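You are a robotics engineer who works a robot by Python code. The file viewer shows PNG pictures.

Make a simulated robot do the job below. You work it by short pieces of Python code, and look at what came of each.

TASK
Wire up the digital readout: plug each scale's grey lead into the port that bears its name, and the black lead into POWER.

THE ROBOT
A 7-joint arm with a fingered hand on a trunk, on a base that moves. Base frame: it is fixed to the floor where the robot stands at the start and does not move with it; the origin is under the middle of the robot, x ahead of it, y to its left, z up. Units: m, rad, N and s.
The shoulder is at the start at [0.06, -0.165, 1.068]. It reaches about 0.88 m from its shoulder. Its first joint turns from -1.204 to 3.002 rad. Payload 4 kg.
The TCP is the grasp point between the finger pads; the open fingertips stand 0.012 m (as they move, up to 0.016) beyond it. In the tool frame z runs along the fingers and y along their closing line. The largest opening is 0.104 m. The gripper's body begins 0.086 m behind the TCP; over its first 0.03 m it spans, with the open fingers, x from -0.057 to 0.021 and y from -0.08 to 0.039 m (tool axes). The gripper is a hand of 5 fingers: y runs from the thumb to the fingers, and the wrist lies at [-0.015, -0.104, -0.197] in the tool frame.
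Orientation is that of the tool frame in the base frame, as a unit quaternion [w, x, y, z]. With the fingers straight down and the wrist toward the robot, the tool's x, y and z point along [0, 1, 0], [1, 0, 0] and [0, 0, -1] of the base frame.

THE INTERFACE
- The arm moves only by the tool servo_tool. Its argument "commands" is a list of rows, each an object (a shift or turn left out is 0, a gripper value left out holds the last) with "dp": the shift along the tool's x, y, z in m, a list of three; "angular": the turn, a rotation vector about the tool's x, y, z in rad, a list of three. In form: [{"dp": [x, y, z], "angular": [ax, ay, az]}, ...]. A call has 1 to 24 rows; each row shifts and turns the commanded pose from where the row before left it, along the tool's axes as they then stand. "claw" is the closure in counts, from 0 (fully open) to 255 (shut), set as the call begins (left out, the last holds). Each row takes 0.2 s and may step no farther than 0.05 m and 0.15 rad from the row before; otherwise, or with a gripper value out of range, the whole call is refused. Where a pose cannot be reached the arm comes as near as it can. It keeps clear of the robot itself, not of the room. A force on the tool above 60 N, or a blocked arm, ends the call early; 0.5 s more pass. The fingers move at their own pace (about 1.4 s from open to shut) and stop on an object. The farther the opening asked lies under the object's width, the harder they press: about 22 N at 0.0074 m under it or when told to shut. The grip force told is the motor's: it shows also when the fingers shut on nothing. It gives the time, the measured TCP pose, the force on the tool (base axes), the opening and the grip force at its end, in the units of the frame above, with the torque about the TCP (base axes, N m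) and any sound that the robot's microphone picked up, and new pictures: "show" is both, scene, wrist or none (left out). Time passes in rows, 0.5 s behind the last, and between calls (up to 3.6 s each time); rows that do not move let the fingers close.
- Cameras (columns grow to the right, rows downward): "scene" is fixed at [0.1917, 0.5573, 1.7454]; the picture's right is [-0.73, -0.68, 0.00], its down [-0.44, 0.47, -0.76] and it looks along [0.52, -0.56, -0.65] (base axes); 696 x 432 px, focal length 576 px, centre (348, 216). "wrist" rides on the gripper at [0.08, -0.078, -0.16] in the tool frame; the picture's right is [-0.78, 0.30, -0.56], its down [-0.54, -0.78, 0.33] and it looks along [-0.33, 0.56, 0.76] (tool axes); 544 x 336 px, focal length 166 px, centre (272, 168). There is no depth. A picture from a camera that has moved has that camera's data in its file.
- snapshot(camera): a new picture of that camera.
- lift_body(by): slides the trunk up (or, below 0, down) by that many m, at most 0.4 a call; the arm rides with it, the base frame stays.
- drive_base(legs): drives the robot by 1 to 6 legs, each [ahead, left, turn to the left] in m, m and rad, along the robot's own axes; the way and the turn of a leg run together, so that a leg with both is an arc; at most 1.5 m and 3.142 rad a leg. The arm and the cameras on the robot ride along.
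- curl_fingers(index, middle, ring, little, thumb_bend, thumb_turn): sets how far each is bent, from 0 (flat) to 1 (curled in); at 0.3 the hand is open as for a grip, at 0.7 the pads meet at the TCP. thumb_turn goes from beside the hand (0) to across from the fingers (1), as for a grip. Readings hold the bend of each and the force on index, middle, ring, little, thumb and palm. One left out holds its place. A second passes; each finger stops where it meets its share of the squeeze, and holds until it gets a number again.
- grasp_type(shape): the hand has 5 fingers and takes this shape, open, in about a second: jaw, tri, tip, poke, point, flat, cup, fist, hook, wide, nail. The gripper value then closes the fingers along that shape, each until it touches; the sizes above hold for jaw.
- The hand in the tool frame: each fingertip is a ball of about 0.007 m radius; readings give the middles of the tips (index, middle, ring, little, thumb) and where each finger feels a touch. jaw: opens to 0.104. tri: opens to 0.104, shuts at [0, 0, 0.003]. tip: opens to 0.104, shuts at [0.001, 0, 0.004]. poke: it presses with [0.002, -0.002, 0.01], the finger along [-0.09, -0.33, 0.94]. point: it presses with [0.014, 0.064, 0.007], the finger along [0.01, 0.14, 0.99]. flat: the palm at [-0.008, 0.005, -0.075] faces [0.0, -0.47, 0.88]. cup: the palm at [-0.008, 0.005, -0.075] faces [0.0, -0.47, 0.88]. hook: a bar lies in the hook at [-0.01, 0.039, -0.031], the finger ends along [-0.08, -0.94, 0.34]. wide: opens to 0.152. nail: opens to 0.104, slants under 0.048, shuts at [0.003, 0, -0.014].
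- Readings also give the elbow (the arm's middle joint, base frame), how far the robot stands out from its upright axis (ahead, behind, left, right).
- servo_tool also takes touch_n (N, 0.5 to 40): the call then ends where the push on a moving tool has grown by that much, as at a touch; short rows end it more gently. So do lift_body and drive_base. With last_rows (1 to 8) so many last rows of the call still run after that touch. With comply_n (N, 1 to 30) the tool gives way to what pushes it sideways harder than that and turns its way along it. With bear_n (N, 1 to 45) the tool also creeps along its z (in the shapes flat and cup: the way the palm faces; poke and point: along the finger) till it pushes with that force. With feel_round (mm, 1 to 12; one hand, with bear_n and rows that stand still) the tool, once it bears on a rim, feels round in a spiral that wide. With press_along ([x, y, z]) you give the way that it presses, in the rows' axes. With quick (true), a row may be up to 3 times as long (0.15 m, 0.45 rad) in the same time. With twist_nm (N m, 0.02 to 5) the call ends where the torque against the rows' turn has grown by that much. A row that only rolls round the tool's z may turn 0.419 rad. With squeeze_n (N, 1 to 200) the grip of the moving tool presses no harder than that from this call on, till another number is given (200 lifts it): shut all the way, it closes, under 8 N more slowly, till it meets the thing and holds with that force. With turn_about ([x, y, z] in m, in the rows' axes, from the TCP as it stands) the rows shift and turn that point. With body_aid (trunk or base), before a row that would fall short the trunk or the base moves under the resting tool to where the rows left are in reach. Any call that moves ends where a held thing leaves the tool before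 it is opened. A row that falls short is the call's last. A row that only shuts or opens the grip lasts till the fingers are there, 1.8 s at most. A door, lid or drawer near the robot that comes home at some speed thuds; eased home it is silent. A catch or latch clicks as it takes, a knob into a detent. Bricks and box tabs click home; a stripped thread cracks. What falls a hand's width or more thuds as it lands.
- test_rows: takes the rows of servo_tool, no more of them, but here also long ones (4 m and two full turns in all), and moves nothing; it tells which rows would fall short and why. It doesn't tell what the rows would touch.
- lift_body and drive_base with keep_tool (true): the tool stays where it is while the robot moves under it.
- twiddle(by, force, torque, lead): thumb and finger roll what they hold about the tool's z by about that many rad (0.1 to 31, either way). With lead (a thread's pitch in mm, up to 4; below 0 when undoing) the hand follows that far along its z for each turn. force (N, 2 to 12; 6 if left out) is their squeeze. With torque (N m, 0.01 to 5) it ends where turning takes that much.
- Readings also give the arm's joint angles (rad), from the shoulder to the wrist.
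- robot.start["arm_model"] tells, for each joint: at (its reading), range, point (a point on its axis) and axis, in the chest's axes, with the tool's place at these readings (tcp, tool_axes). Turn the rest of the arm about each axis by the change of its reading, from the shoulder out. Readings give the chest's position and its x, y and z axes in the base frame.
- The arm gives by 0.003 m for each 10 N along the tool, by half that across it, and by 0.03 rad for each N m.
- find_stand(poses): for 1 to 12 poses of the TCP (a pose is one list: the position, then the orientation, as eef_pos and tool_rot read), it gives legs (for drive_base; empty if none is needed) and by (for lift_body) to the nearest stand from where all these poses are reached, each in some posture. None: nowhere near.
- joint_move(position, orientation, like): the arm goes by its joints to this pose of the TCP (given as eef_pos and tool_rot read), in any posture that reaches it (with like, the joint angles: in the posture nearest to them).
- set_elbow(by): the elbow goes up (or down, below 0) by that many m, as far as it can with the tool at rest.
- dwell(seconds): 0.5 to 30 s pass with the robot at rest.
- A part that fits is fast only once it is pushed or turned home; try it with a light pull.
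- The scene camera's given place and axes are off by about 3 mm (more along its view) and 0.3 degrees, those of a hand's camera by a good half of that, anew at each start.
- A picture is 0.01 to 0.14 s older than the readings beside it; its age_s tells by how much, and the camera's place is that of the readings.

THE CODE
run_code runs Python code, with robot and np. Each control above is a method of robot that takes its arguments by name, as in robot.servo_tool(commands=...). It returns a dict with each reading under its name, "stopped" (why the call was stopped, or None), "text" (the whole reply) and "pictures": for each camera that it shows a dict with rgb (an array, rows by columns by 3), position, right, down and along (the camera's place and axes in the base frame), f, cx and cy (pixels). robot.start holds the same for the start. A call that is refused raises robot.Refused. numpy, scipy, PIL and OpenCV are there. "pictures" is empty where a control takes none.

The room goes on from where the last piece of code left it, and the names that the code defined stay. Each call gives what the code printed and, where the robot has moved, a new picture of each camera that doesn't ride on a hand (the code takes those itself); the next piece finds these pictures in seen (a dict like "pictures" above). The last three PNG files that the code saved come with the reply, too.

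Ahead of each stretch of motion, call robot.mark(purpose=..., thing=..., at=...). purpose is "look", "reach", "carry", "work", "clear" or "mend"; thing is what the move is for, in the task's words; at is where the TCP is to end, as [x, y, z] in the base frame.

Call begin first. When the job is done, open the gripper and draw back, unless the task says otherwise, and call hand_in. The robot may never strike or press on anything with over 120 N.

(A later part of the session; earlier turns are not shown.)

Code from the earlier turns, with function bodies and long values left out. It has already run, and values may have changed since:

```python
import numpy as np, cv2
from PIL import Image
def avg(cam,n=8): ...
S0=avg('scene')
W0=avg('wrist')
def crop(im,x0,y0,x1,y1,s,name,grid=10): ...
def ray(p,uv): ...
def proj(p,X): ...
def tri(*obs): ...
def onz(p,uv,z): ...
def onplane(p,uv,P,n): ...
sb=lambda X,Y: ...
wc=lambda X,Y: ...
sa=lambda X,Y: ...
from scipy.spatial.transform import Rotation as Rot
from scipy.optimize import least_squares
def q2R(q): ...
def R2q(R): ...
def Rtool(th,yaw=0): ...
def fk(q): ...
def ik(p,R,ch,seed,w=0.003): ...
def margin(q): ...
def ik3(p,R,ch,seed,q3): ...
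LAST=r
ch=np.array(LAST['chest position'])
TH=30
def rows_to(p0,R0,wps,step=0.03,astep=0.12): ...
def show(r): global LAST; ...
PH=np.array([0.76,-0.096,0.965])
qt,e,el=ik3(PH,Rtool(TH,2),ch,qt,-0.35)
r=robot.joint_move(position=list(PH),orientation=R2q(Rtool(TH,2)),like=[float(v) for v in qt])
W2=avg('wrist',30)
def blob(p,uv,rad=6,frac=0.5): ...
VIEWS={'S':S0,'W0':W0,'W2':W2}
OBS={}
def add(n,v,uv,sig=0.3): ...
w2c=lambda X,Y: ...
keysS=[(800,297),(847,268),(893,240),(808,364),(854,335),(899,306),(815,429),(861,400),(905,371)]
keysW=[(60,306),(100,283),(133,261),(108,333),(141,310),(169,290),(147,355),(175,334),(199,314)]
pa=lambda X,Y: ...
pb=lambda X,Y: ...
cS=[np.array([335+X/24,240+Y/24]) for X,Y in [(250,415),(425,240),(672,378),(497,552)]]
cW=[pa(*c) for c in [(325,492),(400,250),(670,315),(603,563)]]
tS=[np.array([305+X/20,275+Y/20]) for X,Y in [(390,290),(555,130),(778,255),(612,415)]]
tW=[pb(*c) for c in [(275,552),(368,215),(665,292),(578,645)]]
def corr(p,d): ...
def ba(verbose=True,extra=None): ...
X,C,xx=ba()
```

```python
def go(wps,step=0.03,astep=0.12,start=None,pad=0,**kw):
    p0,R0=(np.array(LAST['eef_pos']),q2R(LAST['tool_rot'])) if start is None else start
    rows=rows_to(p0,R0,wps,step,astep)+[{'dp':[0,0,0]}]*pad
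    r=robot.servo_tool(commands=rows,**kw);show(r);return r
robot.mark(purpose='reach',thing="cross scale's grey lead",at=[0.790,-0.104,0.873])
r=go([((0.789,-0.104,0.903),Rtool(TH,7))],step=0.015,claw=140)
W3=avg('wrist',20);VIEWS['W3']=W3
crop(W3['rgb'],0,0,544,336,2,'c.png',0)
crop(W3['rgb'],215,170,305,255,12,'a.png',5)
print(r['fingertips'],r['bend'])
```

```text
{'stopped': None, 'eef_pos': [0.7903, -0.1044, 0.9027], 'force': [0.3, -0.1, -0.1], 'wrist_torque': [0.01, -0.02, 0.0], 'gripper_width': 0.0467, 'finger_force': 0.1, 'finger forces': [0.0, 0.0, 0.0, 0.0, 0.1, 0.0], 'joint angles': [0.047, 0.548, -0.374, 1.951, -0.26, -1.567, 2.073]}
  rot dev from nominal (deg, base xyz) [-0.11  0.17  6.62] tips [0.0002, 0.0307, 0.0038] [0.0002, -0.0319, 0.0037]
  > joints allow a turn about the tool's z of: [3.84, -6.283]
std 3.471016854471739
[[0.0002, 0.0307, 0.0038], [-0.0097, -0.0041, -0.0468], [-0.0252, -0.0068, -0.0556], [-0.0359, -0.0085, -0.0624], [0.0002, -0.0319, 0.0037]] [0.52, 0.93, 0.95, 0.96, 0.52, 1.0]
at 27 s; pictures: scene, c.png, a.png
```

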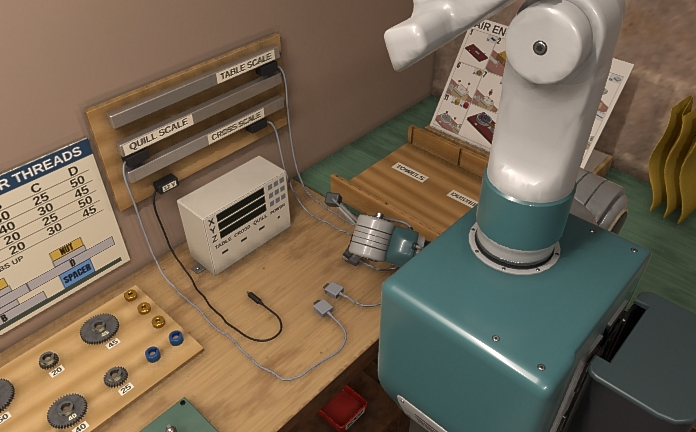

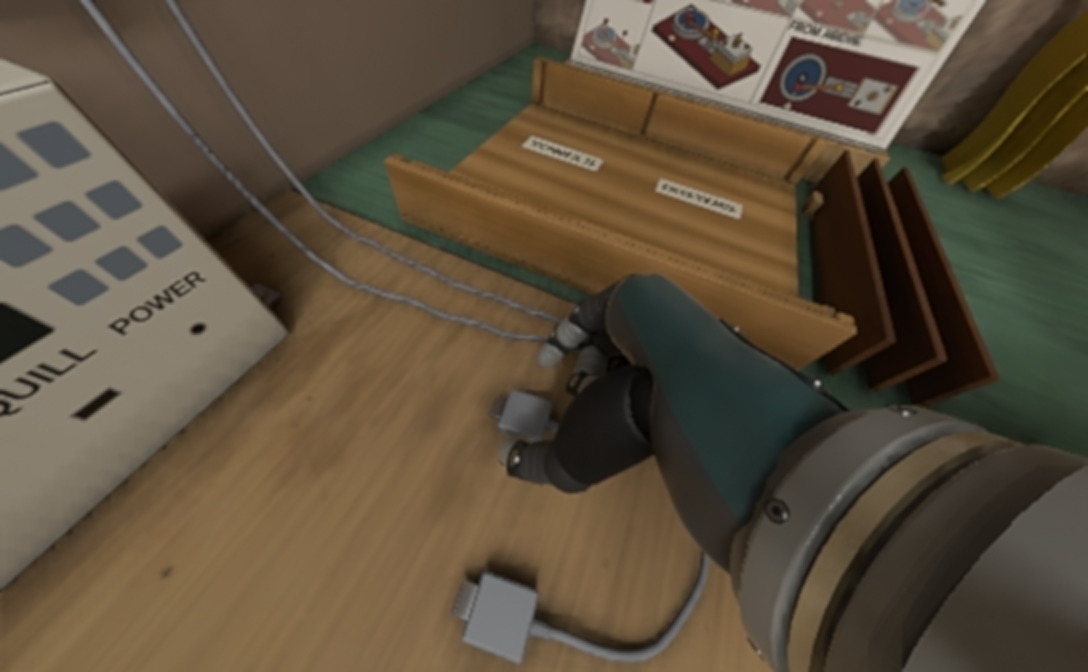

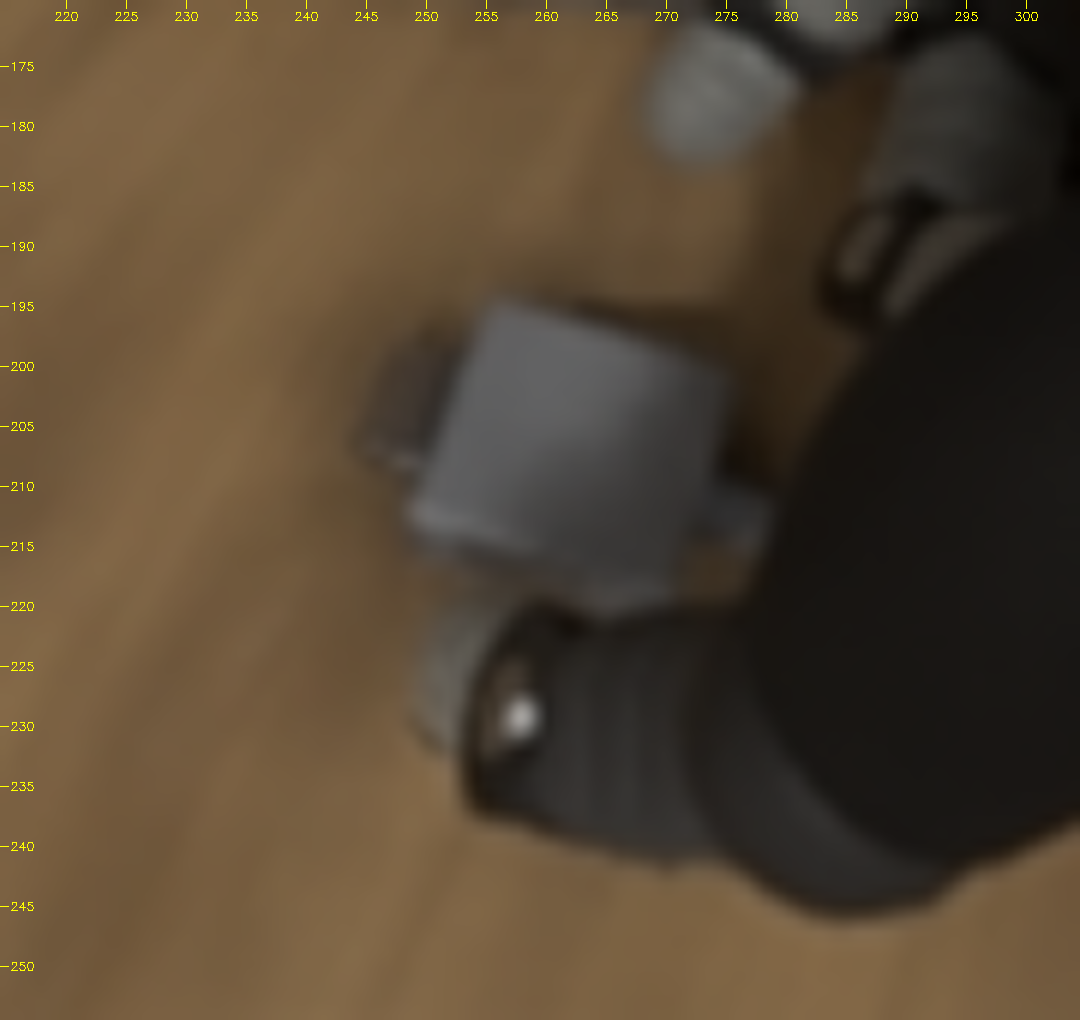

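```python
def auto(v,names,rad=16):
    p=corr(VIEWS[v],xx[6:12])
    for n in names:
        uv=proj(p,X[n])
        if 10<uv[0]<534 and 10<uv[1]<326:
            b=blob(VIEWS[v],uv,rad if n!='spot' else 6);add(n,v,b,0.25);print(n,(b-uv).round(2),end='; ')
    print()
auto('W3',['quill','pow','k2','k4','k5','k6','k7','k8','spot'],22)
pa=lambda X,Y:np.array([215+X/12,170+Y/12])
add('c0','W3',pa(405,520),0.5);add('c1','W3',pa(497,290),0.5);add('c2','W3',pa(738,372),0.6)
X,C,xx=ba()
def overlay(p,segs,x0,y0,x1,y1,s,name,pts=[],gain=1.0):
    c=cv2.resize(np.ascontiguousarray(np.clip(p['rgb'][y0:y1,x0:x1]*gain,0,255).astype(np.uint8)),None,fx=s,fy=s,interpolation=cv2.INTER_CUBIC)
    T=lambda P:tuple(int(round(v)) for v in (proj(p,P)-[x0,y0])*s)
    for a,b in segs: cv2.line(c,T(a),T(b),(0,255,0),1,cv2.LINE_AA)
    for P,rad in pts:
        d=(np.array(P)-p['position'])@p['along'];cv2.circle(c,T(P),max(2,int(rad*p['f']/d*s)),(255,0,0),1,cv2.LINE_AA)
    Image.fromarray(c).save(name)
def tips(r): return [np.array(r['eef_pos'])+q2R(r['tool_rot'])@np.array(r['fingertips'][i]) for i in (0,4)]
overlay(C['W3'],[(X['c%d'%i],X['c%d'%((i+1)%4)]) for i in range(4)],215,160,305,250,12,'a.png',[(t,0.007) for t in tips(LAST)],1.5)
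crop(W3['rgb'],215,275,285,336,16,'b.png',5)
```

```text
quill [-1.72  0.35]; pow [-1.14  0.05]; k2 [-3.02 -1.05]; k4 [-2.64 -0.53]; k5 [-2.34 -0.69]; k6 [-2.27 -0.15]; k7 [-1.94 -0.17]; k8 [-1.72 -0.41]; spot [-1.21  0.64]; 
scene [-0.001   0.0001  0.0006 -0.0011 -0.0028  0.0023] wrist [ 0.001   0.0005 -0.      0.0003  0.0014 -0.0006] cost 7.616557271193679
table [0.9773 0.0957 0.9084] {'S': [0.0, -0.0], 'W0': [-0.0, 0.0]}
cross [0.9758 0.0462 0.91  ] {'S': [-0.0, -0.0], 'W0': [0.1, 0.0], 'W2': [0.0, 0.0]}
quill [ 0.9761 -0.0036  0.9097] {'S': [-0.0, 0.0], 'W0': [0.1, -0.1], 'W2': [0.0, 0.0], 'W3': [-0.0, -0.0]}
pow [ 0.9761 -0.0538  0.9097] {'S': [-0.0, 0.0], 'W0': [0.2, 0.0], 'W2': [0.1, -0.0], 'W3': [-0.1, -0.0]}
k0 [ 0.9771 -0.0398  1.0017] {'S': [-0.0, -0.1], 'W2': [0.0, 0.0]}
k1 [ 0.977  -0.0562  1.0018] {'S': [-0.0, -0.0], 'W2': [0.0, 0.0]}
k2 [ 0.9765 -0.0727  1.0021] {'S': [0.0, 0.1], 'W2': [-0.1, -0.0], 'W3': [0.0, -0.0]}
k3 [ 0.977  -0.0398  0.9793] {'S': [-0.0, -0.0], 'W2': [0.0, 0.0]}
k4 [ 0.9766 -0.0562  0.9796] {'S': [0.0, 0.0], 'W2': [-0.0, -0.0], 'W3': [0.0, 0.0]}
k5 [ 0.9767 -0.0728  0.9795] {'S': [0.0, -0.0], 'W2': [-0.0, -0.0], 'W3': [0.0, 0.0]}
k6 [ 0.9767 -0.0398  0.9571] {'S': [0.0, -0.0], 'W2': [-0.0, 0.0], 'W3': [0.0, 0.0]}
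k7 [ 0.9765 -0.0562  0.9573] {'S': [-0.0, 0.0], 'W2': [-0.0, 0.0], 'W3': [0.0, -0.0]}
k8 [ 0.9769 -0.0728  0.957 ] {'S': [0.0, -0.0], 'W2': [0.0, -0.0], 'W3': [-0.0, 0.0]}
spot [0.9204 0.045  0.8594] {'S': [-0.0, -0.0], 'W2': [0.1, -0.0], 'W3': [-0.0, 0.0]}
br [ 0.9755 -0.086   0.8645] {'S': [0.3, 0.1], 'W2': [-0.3, -0.1], 'W0': [-1.0, 0.2]}
c0 [ 0.8054 -0.0879  0.8729] {'S': [-0.4, 0.1], 'W2': [-0.1, 0.2], 'W3': [0.3, -0.3]}
t0 [0.7729 0.0077 0.872 ] {'S': [0.1, 0.0], 'W2': [-0.1, 0.0]}
c1 [ 0.8088 -0.1149  0.8737] {'S': [-0.4, 0.0], 'W2': [0.6, -0.1], 'W3': [-0.2, 0.0]}
t1 [ 0.7767 -0.0188  0.8723] {'S': [-0.4, -0.0], 'W2': [0.3, -0.1]}
c2 [ 0.7803 -0.1185  0.8726] {'S': [0.1, -0.0], 'W2': [-0.0, 0.1], 'W3': [-0.1, -0.0]}
t2 [ 0.7472 -0.0225  0.872 ] {'S': [0.0, -0.0], 'W2': [-0.0, 0.0]}
c3 [ 0.7769 -0.0917  0.8725] {'S': [0.3, -0.0], 'W2': [-0.2, 0.1]}
t3 [0.7441 0.0048 0.8725] {'S': [0.1, 0.0], 'W2': [-0.1, 0.0]}
at 27 s; pictures: a.png, b.png
```

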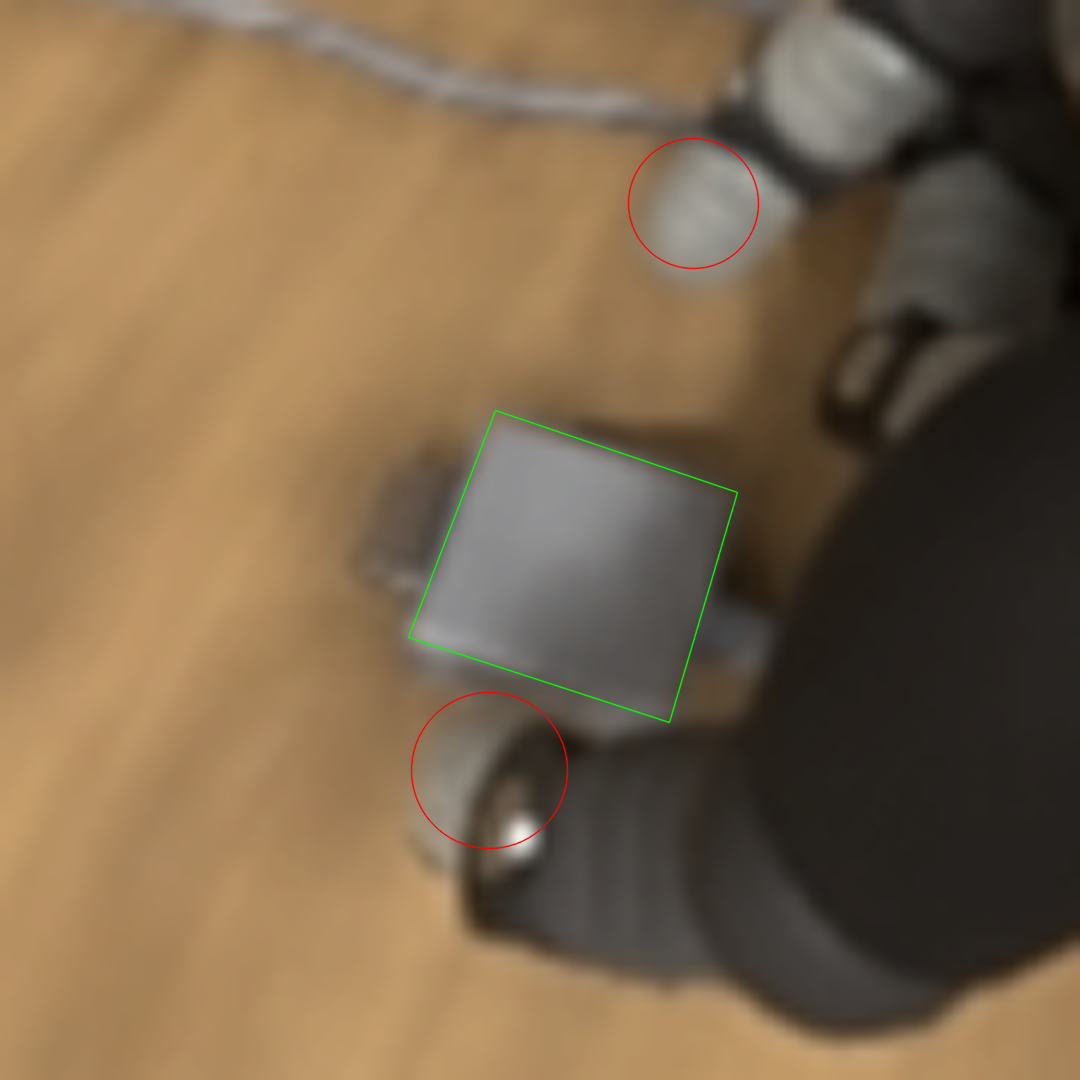

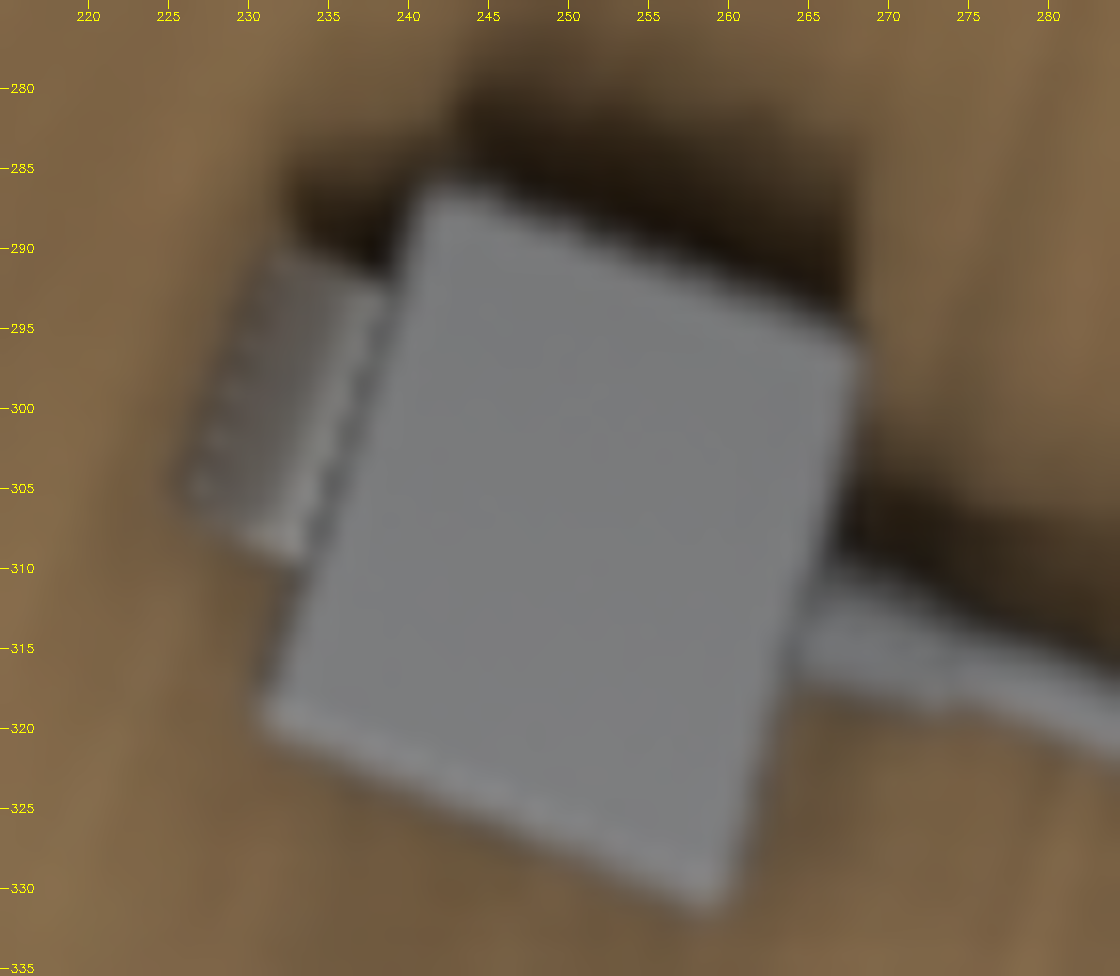

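```python
r=go([((0.7905,-0.1043,0.876),Rtool(TH,7),0.01),((0.7905,-0.1043,0.866),Rtool(TH,7),0.0015)],touch_n=2.5)
print(tips(r))
W4=avg('wrist',10)
crop(W4['rgb'],215,160,305,250,12,'a.png',5)
```

```text
{'stopped': "stopped in row 8: the force on the tool changed by as much as was asked; the commanded pose now lies on the row's line, as far along as the tool got", 'eef_pos': [0.7898, -0.1029, 0.8723], 'force': [-0.9, 0.2, 0.6], 'wrist_torque': [0.0, 0.05, 0.02], 'gripper_width': 0.0464, 'finger_force': 0.1, 'finger forces': [0.0, 0.0, 0.0, 0.0, 0.1, 0.0], 'joint angles': [0.026, 0.539, -0.393, 1.878, -0.279, -1.478, 2.121]}
  rot dev from nominal (deg, base xyz) [ 0.27 -0.19  6.96] tips [0.0002, 0.0307, 0.0038] [0.0002, -0.0319, 0.0037]
  > joints allow a turn about the tool's z of: [3.84, -6.109]
  > stopped in row 8: the force on the tool changed by as much as was asked; the commanded pose now lies on the row's line, as far along as the tool got
[array([ 0.7956, -0.1331,  0.869 ]), array([ 0.788 , -0.071 ,  0.8693])]
std 3.527801289583668
at 29 s; pictures: scene, a.png
```

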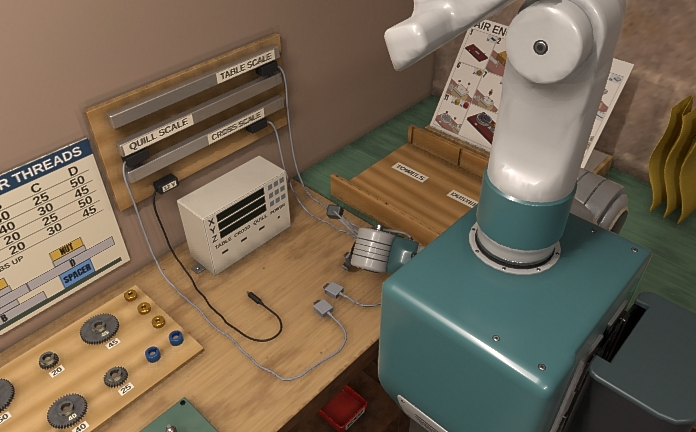

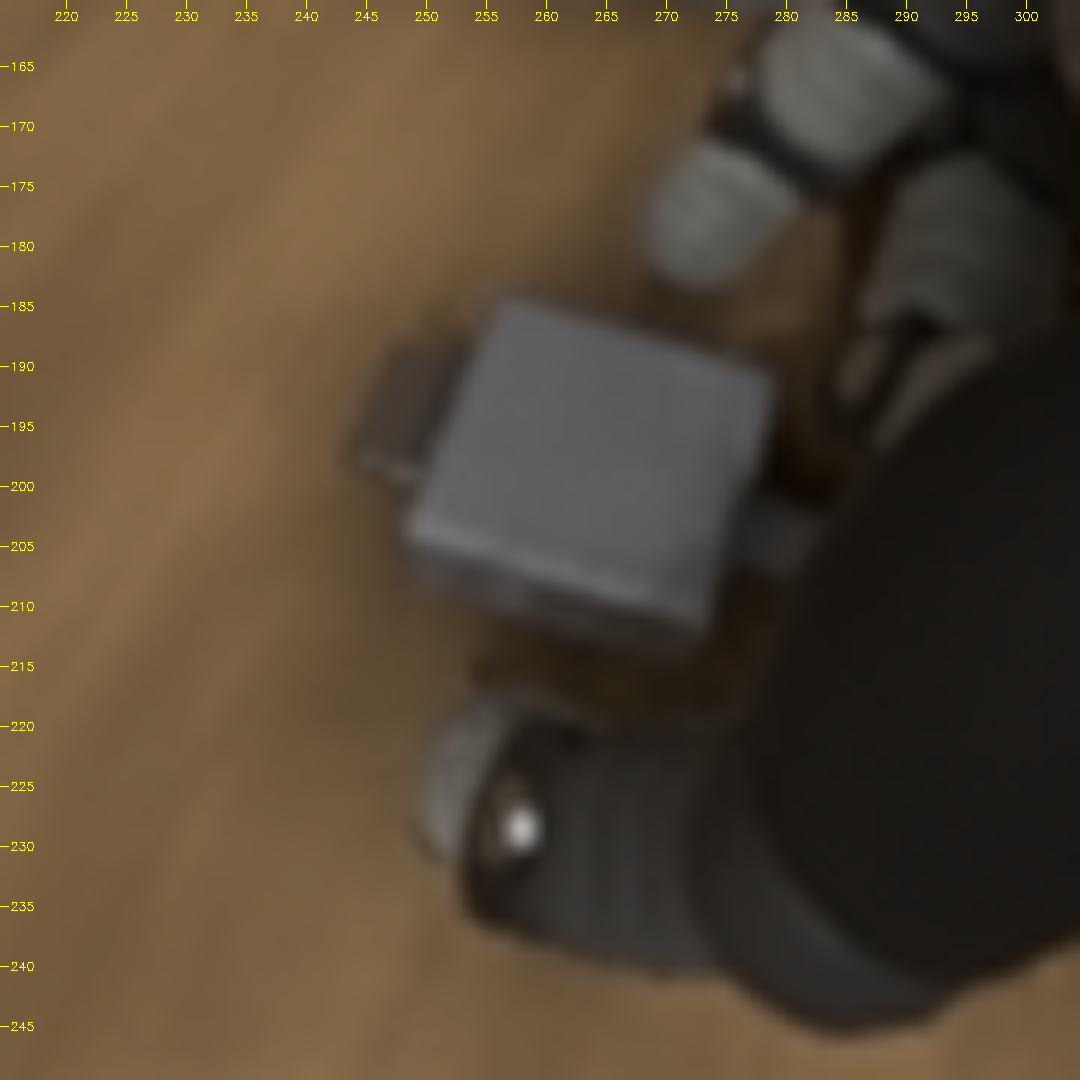

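```python
VIEWS['W4']=W4
r=robot.servo_tool(commands=[{'dp':[0,0.001,0]}]+[{'dp':[0,0,0]}]*4,claw=255);show(r)
print(tips(r),r['text'])
G1=r
W5=avg('wrist',12)
crop(W5['rgb'],215,160,305,250,12,'a.png',5)
```

```text
{'stopped': None, 'eef_pos': [0.7883, -0.1034, 0.8722], 'force': [0.4, 0.5, 0.2], 'wrist_torque': [-0.02, -0.04, -0.03], 'gripper_width': 0.0235, 'finger_force': 10.0, 'finger forces': [10.1, 0.0, 0.1, 0.1, 9.5, 0.0], 'joint angles': [0.024, 0.543, -0.391, 1.878, -0.278, -1.477, 2.121]}
  rot dev from nominal (deg, base xyz) [ 0.27 -0.19  6.96] tips [0.0001, 0.0172, 0.003] [0.0008, -0.0205, 0.0032]
  > mean force: [-0.12, 0.05, 1.63]
  > touch: [[0.0, 0.0131, 0.0043], -, -, -, [0.0014, -0.0144, 0.0024]]
  > joints allow a turn about the tool's z of: [3.84, -6.109]
[array([ 0.792 , -0.1203,  0.8696]), array([ 0.7881, -0.0828,  0.8699])] time: 31.3
eef_pos: [0.7883, -0.1034, 0.8722]
tool_rot: [-0.018, 0.964, 0.058, 0.26]
force: [0.4, 0.5, 0.2]
mean force: [-0.12, 0.05, 1.63]
wrist_torque: [-0.02, -0.04, -0.03]
gripper_width: 0.0235
finger_force: 10.0
shape: tip
bend: [0.61, 0.98, 1.0, 1.0, 0.6, 1.0]
finger forces: [10.1, 0.0, 0.1, 0.1, 9.5, 0.0]
fingertips: [[0.0001, 0.0172, 0.003], [-0.0089, -0.0042, -0.054], [-0.0242, -0.0069, -0.0627], [-0.0366, -0.0073, -0.0677], [0.0008, -0.0205, 0.0032]]
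touch: [[0.0, 0.0131, 0.0043], -, -, -, [0.0014, -0.0144, 0.0024]]
joint angles: [0.024, 0.543, -0.391, 1.878, -0.278, -1.477, 2.121]
elbow: [0.3769, -0.1556, 1.0222]
joints allow a turn about the tool's z of: [3.84, -6.109]
trunk travel left (down, up): [-0.814, 0.096]
robot x, y, heading: [0.2894, 0.1816, 0.001]
stands out: [0.512, 0.24, 0.24, 0.413]
chest position: [0.2927, 0.1754, 1.3187]
chest axes: [[1.0, 0.0021, -0.0013], [-0.0021, 1.0, 0.0026], [0.0013, -0.0026, 1.0]]
std 3.9056109368974057
at 31 s; pictures: scene, a.png
```

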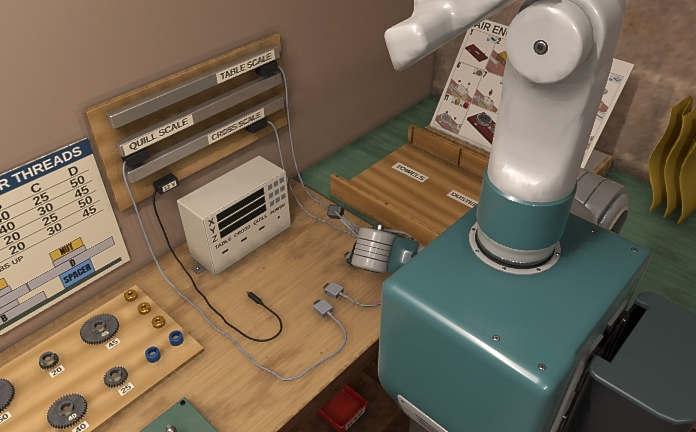

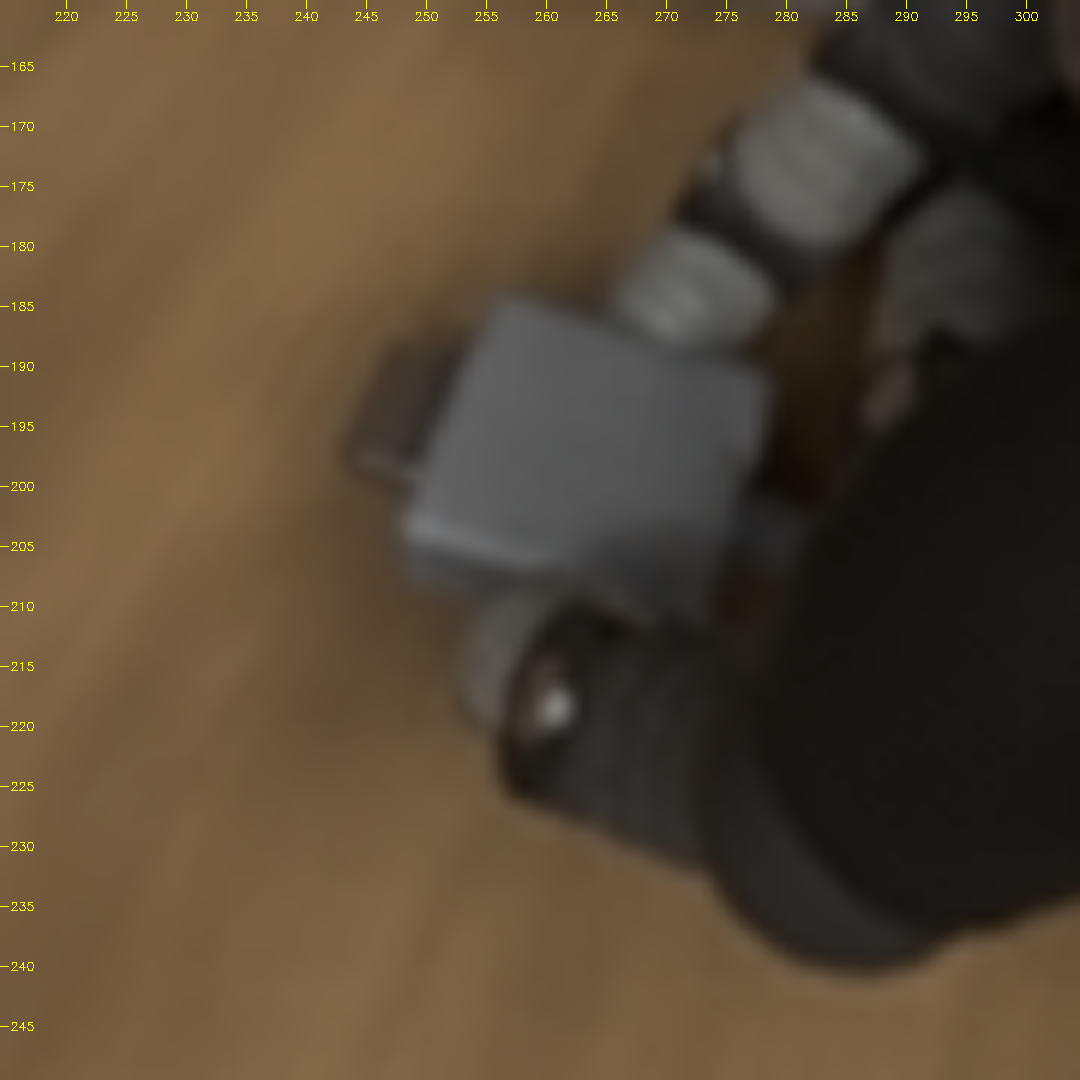

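```python
robot.mark(purpose='carry',thing="cross scale's grey lead",at=[0.958,0.046,0.916])
r=go([((0.792,-0.101,0.890),Rtool(TH,7),0.009),((0.815,-0.075,0.918),Rtool(TH,5),0.016),((0.895,0.030,0.920),Rtool(TH,0.5),0.02),((0.915,0.046,0.916),Rtool(TH,0),0.013),((0.927,0.046,0.916),Rtool(TH,0),0.012)])
W6=avg('wrist',16);VIEWS['W6']=W6
crop(W6['rgb'],0,0,544,336,2,'c.png',0)
crop(W6['rgb'],195,150,305,250,10,'a.png',5)
print(r['text'])
```

```text
{'stopped': None, 'eef_pos': [0.9276, 0.0459, 0.9168], 'force': [-0.3, 0.1, 0.2], 'wrist_torque': [-0.03, -0.01, -0.01], 'gripper_width': 0.0224, 'finger_force': 10.2, 'finger forces': [9.1, 0.1, 0.1, 0.1, 9.1, 0.0], 'joint angles': [0.532, 0.094, -0.567, 1.367, -0.459, -1.677, 2.155]}
  rot dev from nominal (deg, base xyz) [-0.06 -0.02  0.22] tips [0.0004, 0.0177, 0.0037] [0.0008, -0.0205, 0.0032]
  > touch: [[0.0007, 0.0118, 0.0037], -, -, -, [0.0001, -0.0148, 0.003]]
  > joints allow a turn about the tool's z of: [1.745, -6.283]
std 4.435909755560426
time: 35.0
eef_pos: [0.9276, 0.0459, 0.9168]
tool_rot: [0.0, 0.966, 0.002, 0.259]
force: [-0.3, 0.1, 0.2]
wrist_torque: [-0.03, -0.01, -0.01]
gripper_width: 0.0224
finger_force: 10.2
shape: tip
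bend: [0.61, 1.0, 1.0, 1.0, 0.61, 1.0]
finger forces: [9.1, 0.1, 0.1, 0.1, 9.1, 0.0]
fingertips: [[0.0004, 0.0177, 0.0037], [-0.0087, -0.0026, -0.059], [-0.0251, -0.0048, -0.0657], [-0.0376, -0.0047, -0.0711], [0.0008, -0.0205, 0.0032]]
touch: [[0.0007, 0.0118, 0.0037], -, -, -, [0.0001, -0.0148, 0.003]]
joint angles: [0.532, 0.094, -0.567, 1.367, -0.459, -1.677, 2.155]
elbow: [0.5397, -0.0066, 1.0335]
joints allow a turn about the tool's z of: [1.745, -6.283]
trunk travel left (down, up): [-0.814, 0.096]
robot x, y, heading: [0.2894, 0.1816, 0.001]
stands out: [0.65, 0.24, 0.24, 0.26]
chest position: [0.2937, 0.1773, 1.3183]
chest axes: [[1.0, 0.0022, -0.0027], [-0.0022, 1.0, 0.0015], [0.0027, -0.0015, 1.0]]
at 35 s; pictures: scene, c.png, a.png
```

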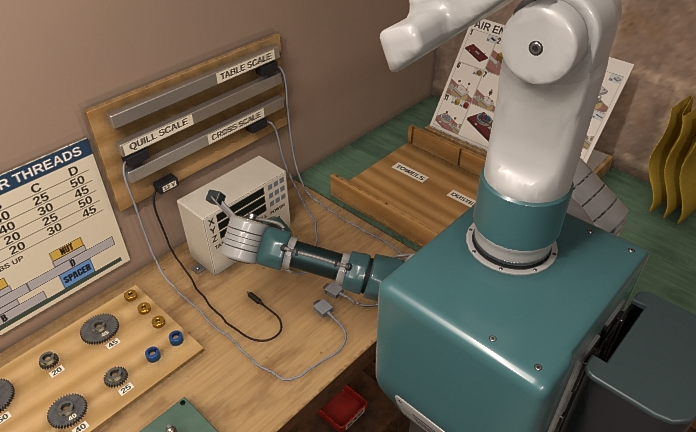

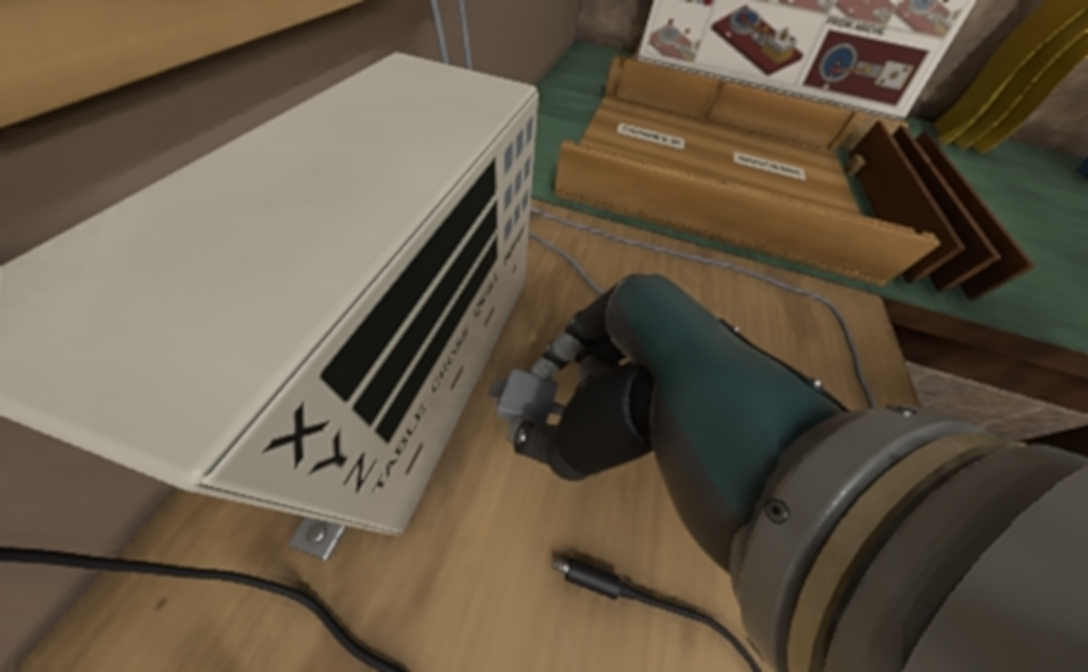

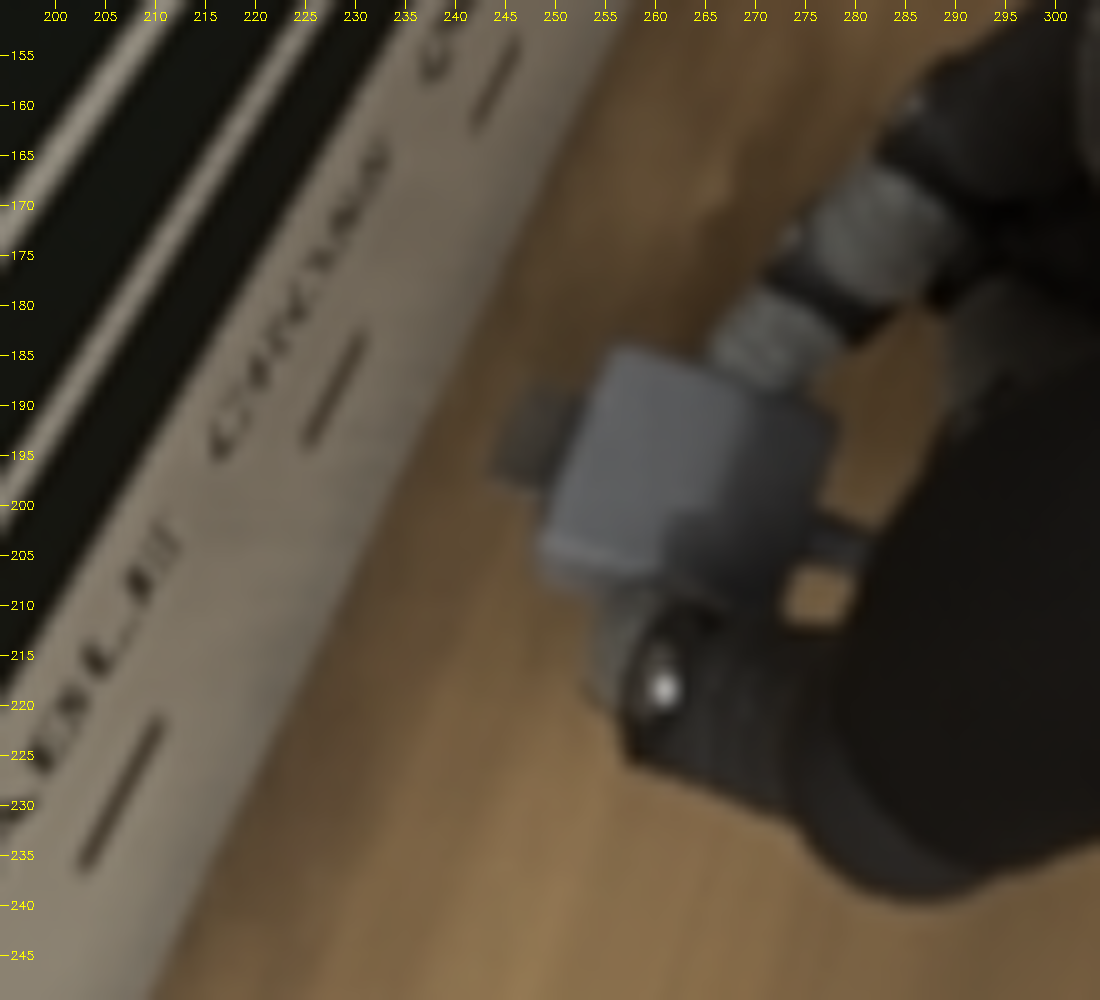

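```python
import inspect
def ba(verbose=True,extra=None,only=None):
    names=[n for n in OBS if len(OBS[n])>1]
    X0=np.array([tri(*[(VIEWS[v],o[0]) for v,o in OBS[n].items()])[0] for n in names])
    wv=[v for v in VIEWS if v!='S']
    def cams(x):
        C={'S':corr(S0,x[:6])}
        for i,v in enumerate(wv): C[v]=corr(VIEWS[v],x[6:12]+x[12+6*i:18+6*i])
        return C
    k=12+6*len(wv)
    def f(x):
        C=cams(x);X=x[k:].reshape(-1,3)
        res=[x[:6]/[.002,.002,.004,.003,.003,.003],x[6:12]/[.0012,.0012,.002,.002,.002,.002],(x[12:k].reshape(-1,6)/[.0006,.0006,.0006,.003,.003,.003]).ravel()]
        for n,P in zip(names,X):
            for v,(uv,s) in OBS[n].items(): res.append((proj(C[v],P)-uv)/s)
        D=dict(zip(names,X))
        res.append(np.array([D[n][2]-D['quill'][2] for n in ('table','cross','pow')])/0.0001)
        return np.concatenate(res)
    s=least_squares(f,np.r_[np.zeros(k),X0.ravel()],x_scale=1e-3,loss='soft_l1',f_scale=2)
    X=dict(zip(names,s.x[k:].reshape(-1,3)));C=cams(s.x)
    if verbose:
        print('scene',s.x[:6],'wrist',s.x[6:12],'cost',s.cost)
        for n in (only or names): print(n,X[n],{v:(proj(C[v],X[n])-o[0]).round(1).tolist() for v,o in OBS[n].items()})
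    return X,C,s.x
pa=lambda X,Y:np.array([215+X/12,160+Y/12])
add('c0','W4',pa(405,538),0.4);add('c1','W4',pa(502,285),0.4);add('c2','W4',pa(780,375),0.4);add('c3','W4',pa(700,628),0.5)
pb=lambda X,Y:np.array([215+X/16,275+Y/16])
for i,c in enumerate([(252,728),(422,178),(868,340),(722,920)]): add('t%d'%i,'W3',pb(*c),0.4)
auto('W4',['quill','pow','k5','k7','k8','spot'],24)
pa=lambda X,Y:np.array([195+X/10,150+Y/10])
for n,c in [('table',(121,795)),('cross',(335,390)),('quill',(497,85))]:
    b=blob(W6,pa(*c),10,0.45);print(n,b,pa(*c));add(n,'W6',b,0.25)
add('pow','W6',blob(W6,(257,134.5),3),0.3)
X,C,xx=ba(only=['table','cross','quill','pow','spot','c0','c1','c2','c3','t0','t1','t2','t3'])
a=cv2.resize(np.clip(W5['rgb'][175:220,235:290]*1.8,0,255).astype(np.uint8),None,fx=12,fy=12,interpolation=cv2.INTER_CUBIC)
b=cv2.resize(np.clip(W6['rgb'][175:220,235:290]*1.8,0,255).astype(np.uint8),None,fx=12,fy=12,interpolation=cv2.INTER_CUBIC)
Image.fromarray(np.vstack([a,b])).save('b.png')
```

```text
quill [-2.12 -0.87]; pow [-1.3  -0.95]; k5 [-2.17 -2.2 ]; k7 [-2.13 -1.68]; k8 [-1.82 -1.76]; spot [-1.95 -0.13]; 
table [207.2279 229.3055] [207.1 229.5]
cross [228.4756 189.0188] [228.5 189. ]
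quill [244.6396 158.3904] [244.7 158.5]
scene [-0.0011 -0.      0.0003 -0.0009 -0.003   0.0021] wrist [ 0.0007  0.0002  0.0002  0.0008  0.0012 -0.0009] cost 10.507372994009618
table [0.9768 0.0962 0.9098] {'S': [0.0, -0.1], 'W0': [-0.0, -0.1], 'W6': [-0.0, 0.0]}
cross [0.9768 0.0463 0.9098] {'S': [-0.1, 0.0], 'W0': [0.1, 0.0], 'W2': [0.0, -0.0], 'W6': [0.0, -0.0]}
quill [ 0.9768 -0.0037  0.9098] {'S': [-0.0, 0.0], 'W0': [0.0, -0.0], 'W2': [0.0, 0.0], 'W3': [0.0, -0.0], 'W4': [-0.0, -0.0], 'W6': [-0.0, 0.1]}
pow [ 0.9768 -0.0538  0.9098] {'S': [-0.1, 0.1], 'W0': [0.2, 0.0], 'W2': [0.1, 0.0], 'W3': [-0.0, 0.0], 'W4': [-0.0, -0.0], 'W6': [0.1, -0.2]}
spot [0.9209 0.0449 0.8596] {'S': [0.0, -0.0], 'W2': [0.0, -0.0], 'W3': [-0.1, 0.0], 'W4': [0.1, -0.0]}
c0 [ 0.8059 -0.0879  0.873 ] {'S': [-0.4, 0.1], 'W2': [-0.0, 0.4], 'W3': [0.2, -0.0], 'W4': [-0.0, -0.2]}
c1 [ 0.8097 -0.1152  0.8735] {'S': [-0.4, -0.0], 'W2': [0.5, -0.2], 'W3': [-0.3, -0.0], 'W4': [0.1, 0.1]}
c2 [ 0.7808 -0.1188  0.8731] {'S': [0.2, -0.2], 'W2': [0.1, -0.1], 'W3': [0.1, -0.1], 'W4': [-0.1, 0.1]}
c3 [ 0.7775 -0.0921  0.8725] {'S': [0.3, -0.1], 'W2': [-0.1, -0.0], 'W4': [-0.1, 0.1]}
t0 [0.7734 0.0077 0.8723] {'S': [0.1, -0.0], 'W2': [-0.1, 0.2], 'W3': [0.0, -0.1]}
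t1 [ 0.7773 -0.0187  0.8726] {'S': [-0.5, -0.1], 'W2': [0.1, 0.2], 'W3': [0.1, -0.1]}
t2 [ 0.7479 -0.0226  0.872 ] {'S': [-0.0, 0.0], 'W2': [-0.1, 0.1], 'W3': [0.1, -0.0]}
t3 [0.7448 0.0046 0.8722] {'S': [0.2, 0.1], 'W2': [-0.2, -0.2], 'W3': [0.0, 0.1]}
at 35 s; pictures: b.png
```

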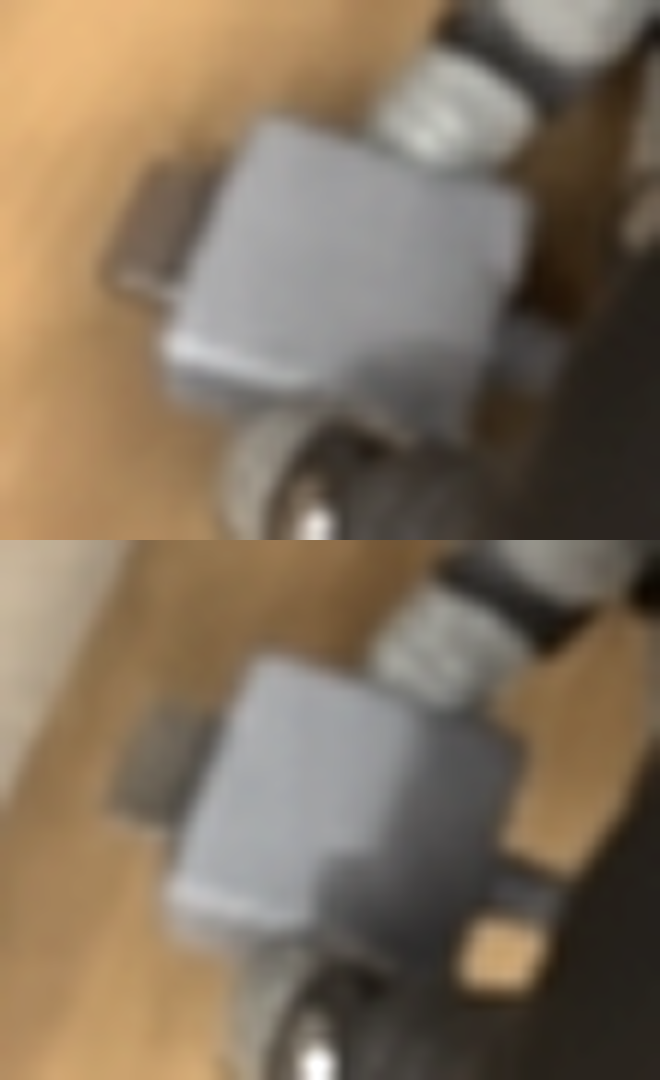

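```python
def B(p): return np.array([p['right'],p['down'],p['along']]).T
def carry(P,a,b): return b['position']+(B(b)@B(a).T@(np.array(P)-a['position']).T).T
cs=np.array([X['c%d'%i] for i in range(4)])
cen=cs.mean(0);fw=(cs[0]+cs[1]-cs[2]-cs[3])/2;sd=(cs[0]+cs[3]-cs[1]-cs[2])/2
print('L,W',np.linalg.norm(fw),np.linalg.norm(sd),'yaw',np.degrees(np.arctan2(fw[1],fw[0])),np.degrees(np.arctan2(-sd[0],sd[1])),cen)
def plugpts(c,yaw,L=0.0285,W=0.027,H=0.013,nl=0.009,nw=0.016,nh=0.005):
    R=Rot.from_euler('z',yaw,degrees=True).as_matrix()
    top=[(L/2,W/2,H/2),(L/2,-W/2,H/2),(-L/2,-W/2,H/2),(-L/2,W/2,H/2)]
    oth=[(L/2,W/2,-H/2),(-L/2,W/2,-H/2),(L/2,nw/2,nh/2),(L/2+nl,nw/2,nh/2),(L/2+nl,-nw/2,nh/2),(L/2,-nw/2,nh/2),(L/2+nl,nw/2,-nh/2),(L/2,nw/2,-nh/2),(0,0,0),(L/2+nl,0,0)]
    return np.array(c)+(R@np.array(top+oth).T).T
ED=[(0,1),(1,2),(2,3),(3,0),(0,4),(4,5),(5,3),(6,7),(7,8),(8,9),(7,10),(10,11)]
PP=plugpts([cen[0],cen[1],0.8663],7.6)
overlay(C['W4'],[(PP[a],PP[b]) for a,b in ED],230,172,295,222,16,'a.png',gain=1.6)
P6=carry(PP,C['W4'],C['W6'])
print('centre',P6[12],'nose',P6[13],'port',X['cross'],'d',X['cross']-P6[13],'dir',(P6[13]-P6[12])/np.linalg.norm(P6[13]-P6[12]))
def portseg(c,w=0.017,h=0.006):
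    Q=[c+np.array([0,a*w/2,b*h/2]) for a,b in [(1,1),(-1,1),(-1,-1),(1,-1)]];return [(Q[i],Q[i-1]) for i in range(4)]
overlay(C['W6'],[(P6[a],P6[b]) for a,b in ED]+portseg(X['cross']),215,172,290,222,15,'b.png',gain=1.6)
overlay(C['W3'],portseg(X['quill']),25,185,75,220,20,'c.png',gain=1.4)
```

```text
L,W 0.028906287935121944 0.027248984062700786 yaw 7.7018085589808924 7.543626063912987 [ 0.7935 -0.1035  0.873 ]
centre [0.9311 0.045  0.9101] nose [0.9543 0.0453 0.91  ] port [0.9768 0.0463 0.9098] d [ 0.0225  0.001  -0.0002] dir [ 0.9999  0.0133 -0.0017]
at 35 s; pictures: a.png, b.png, c.png
```

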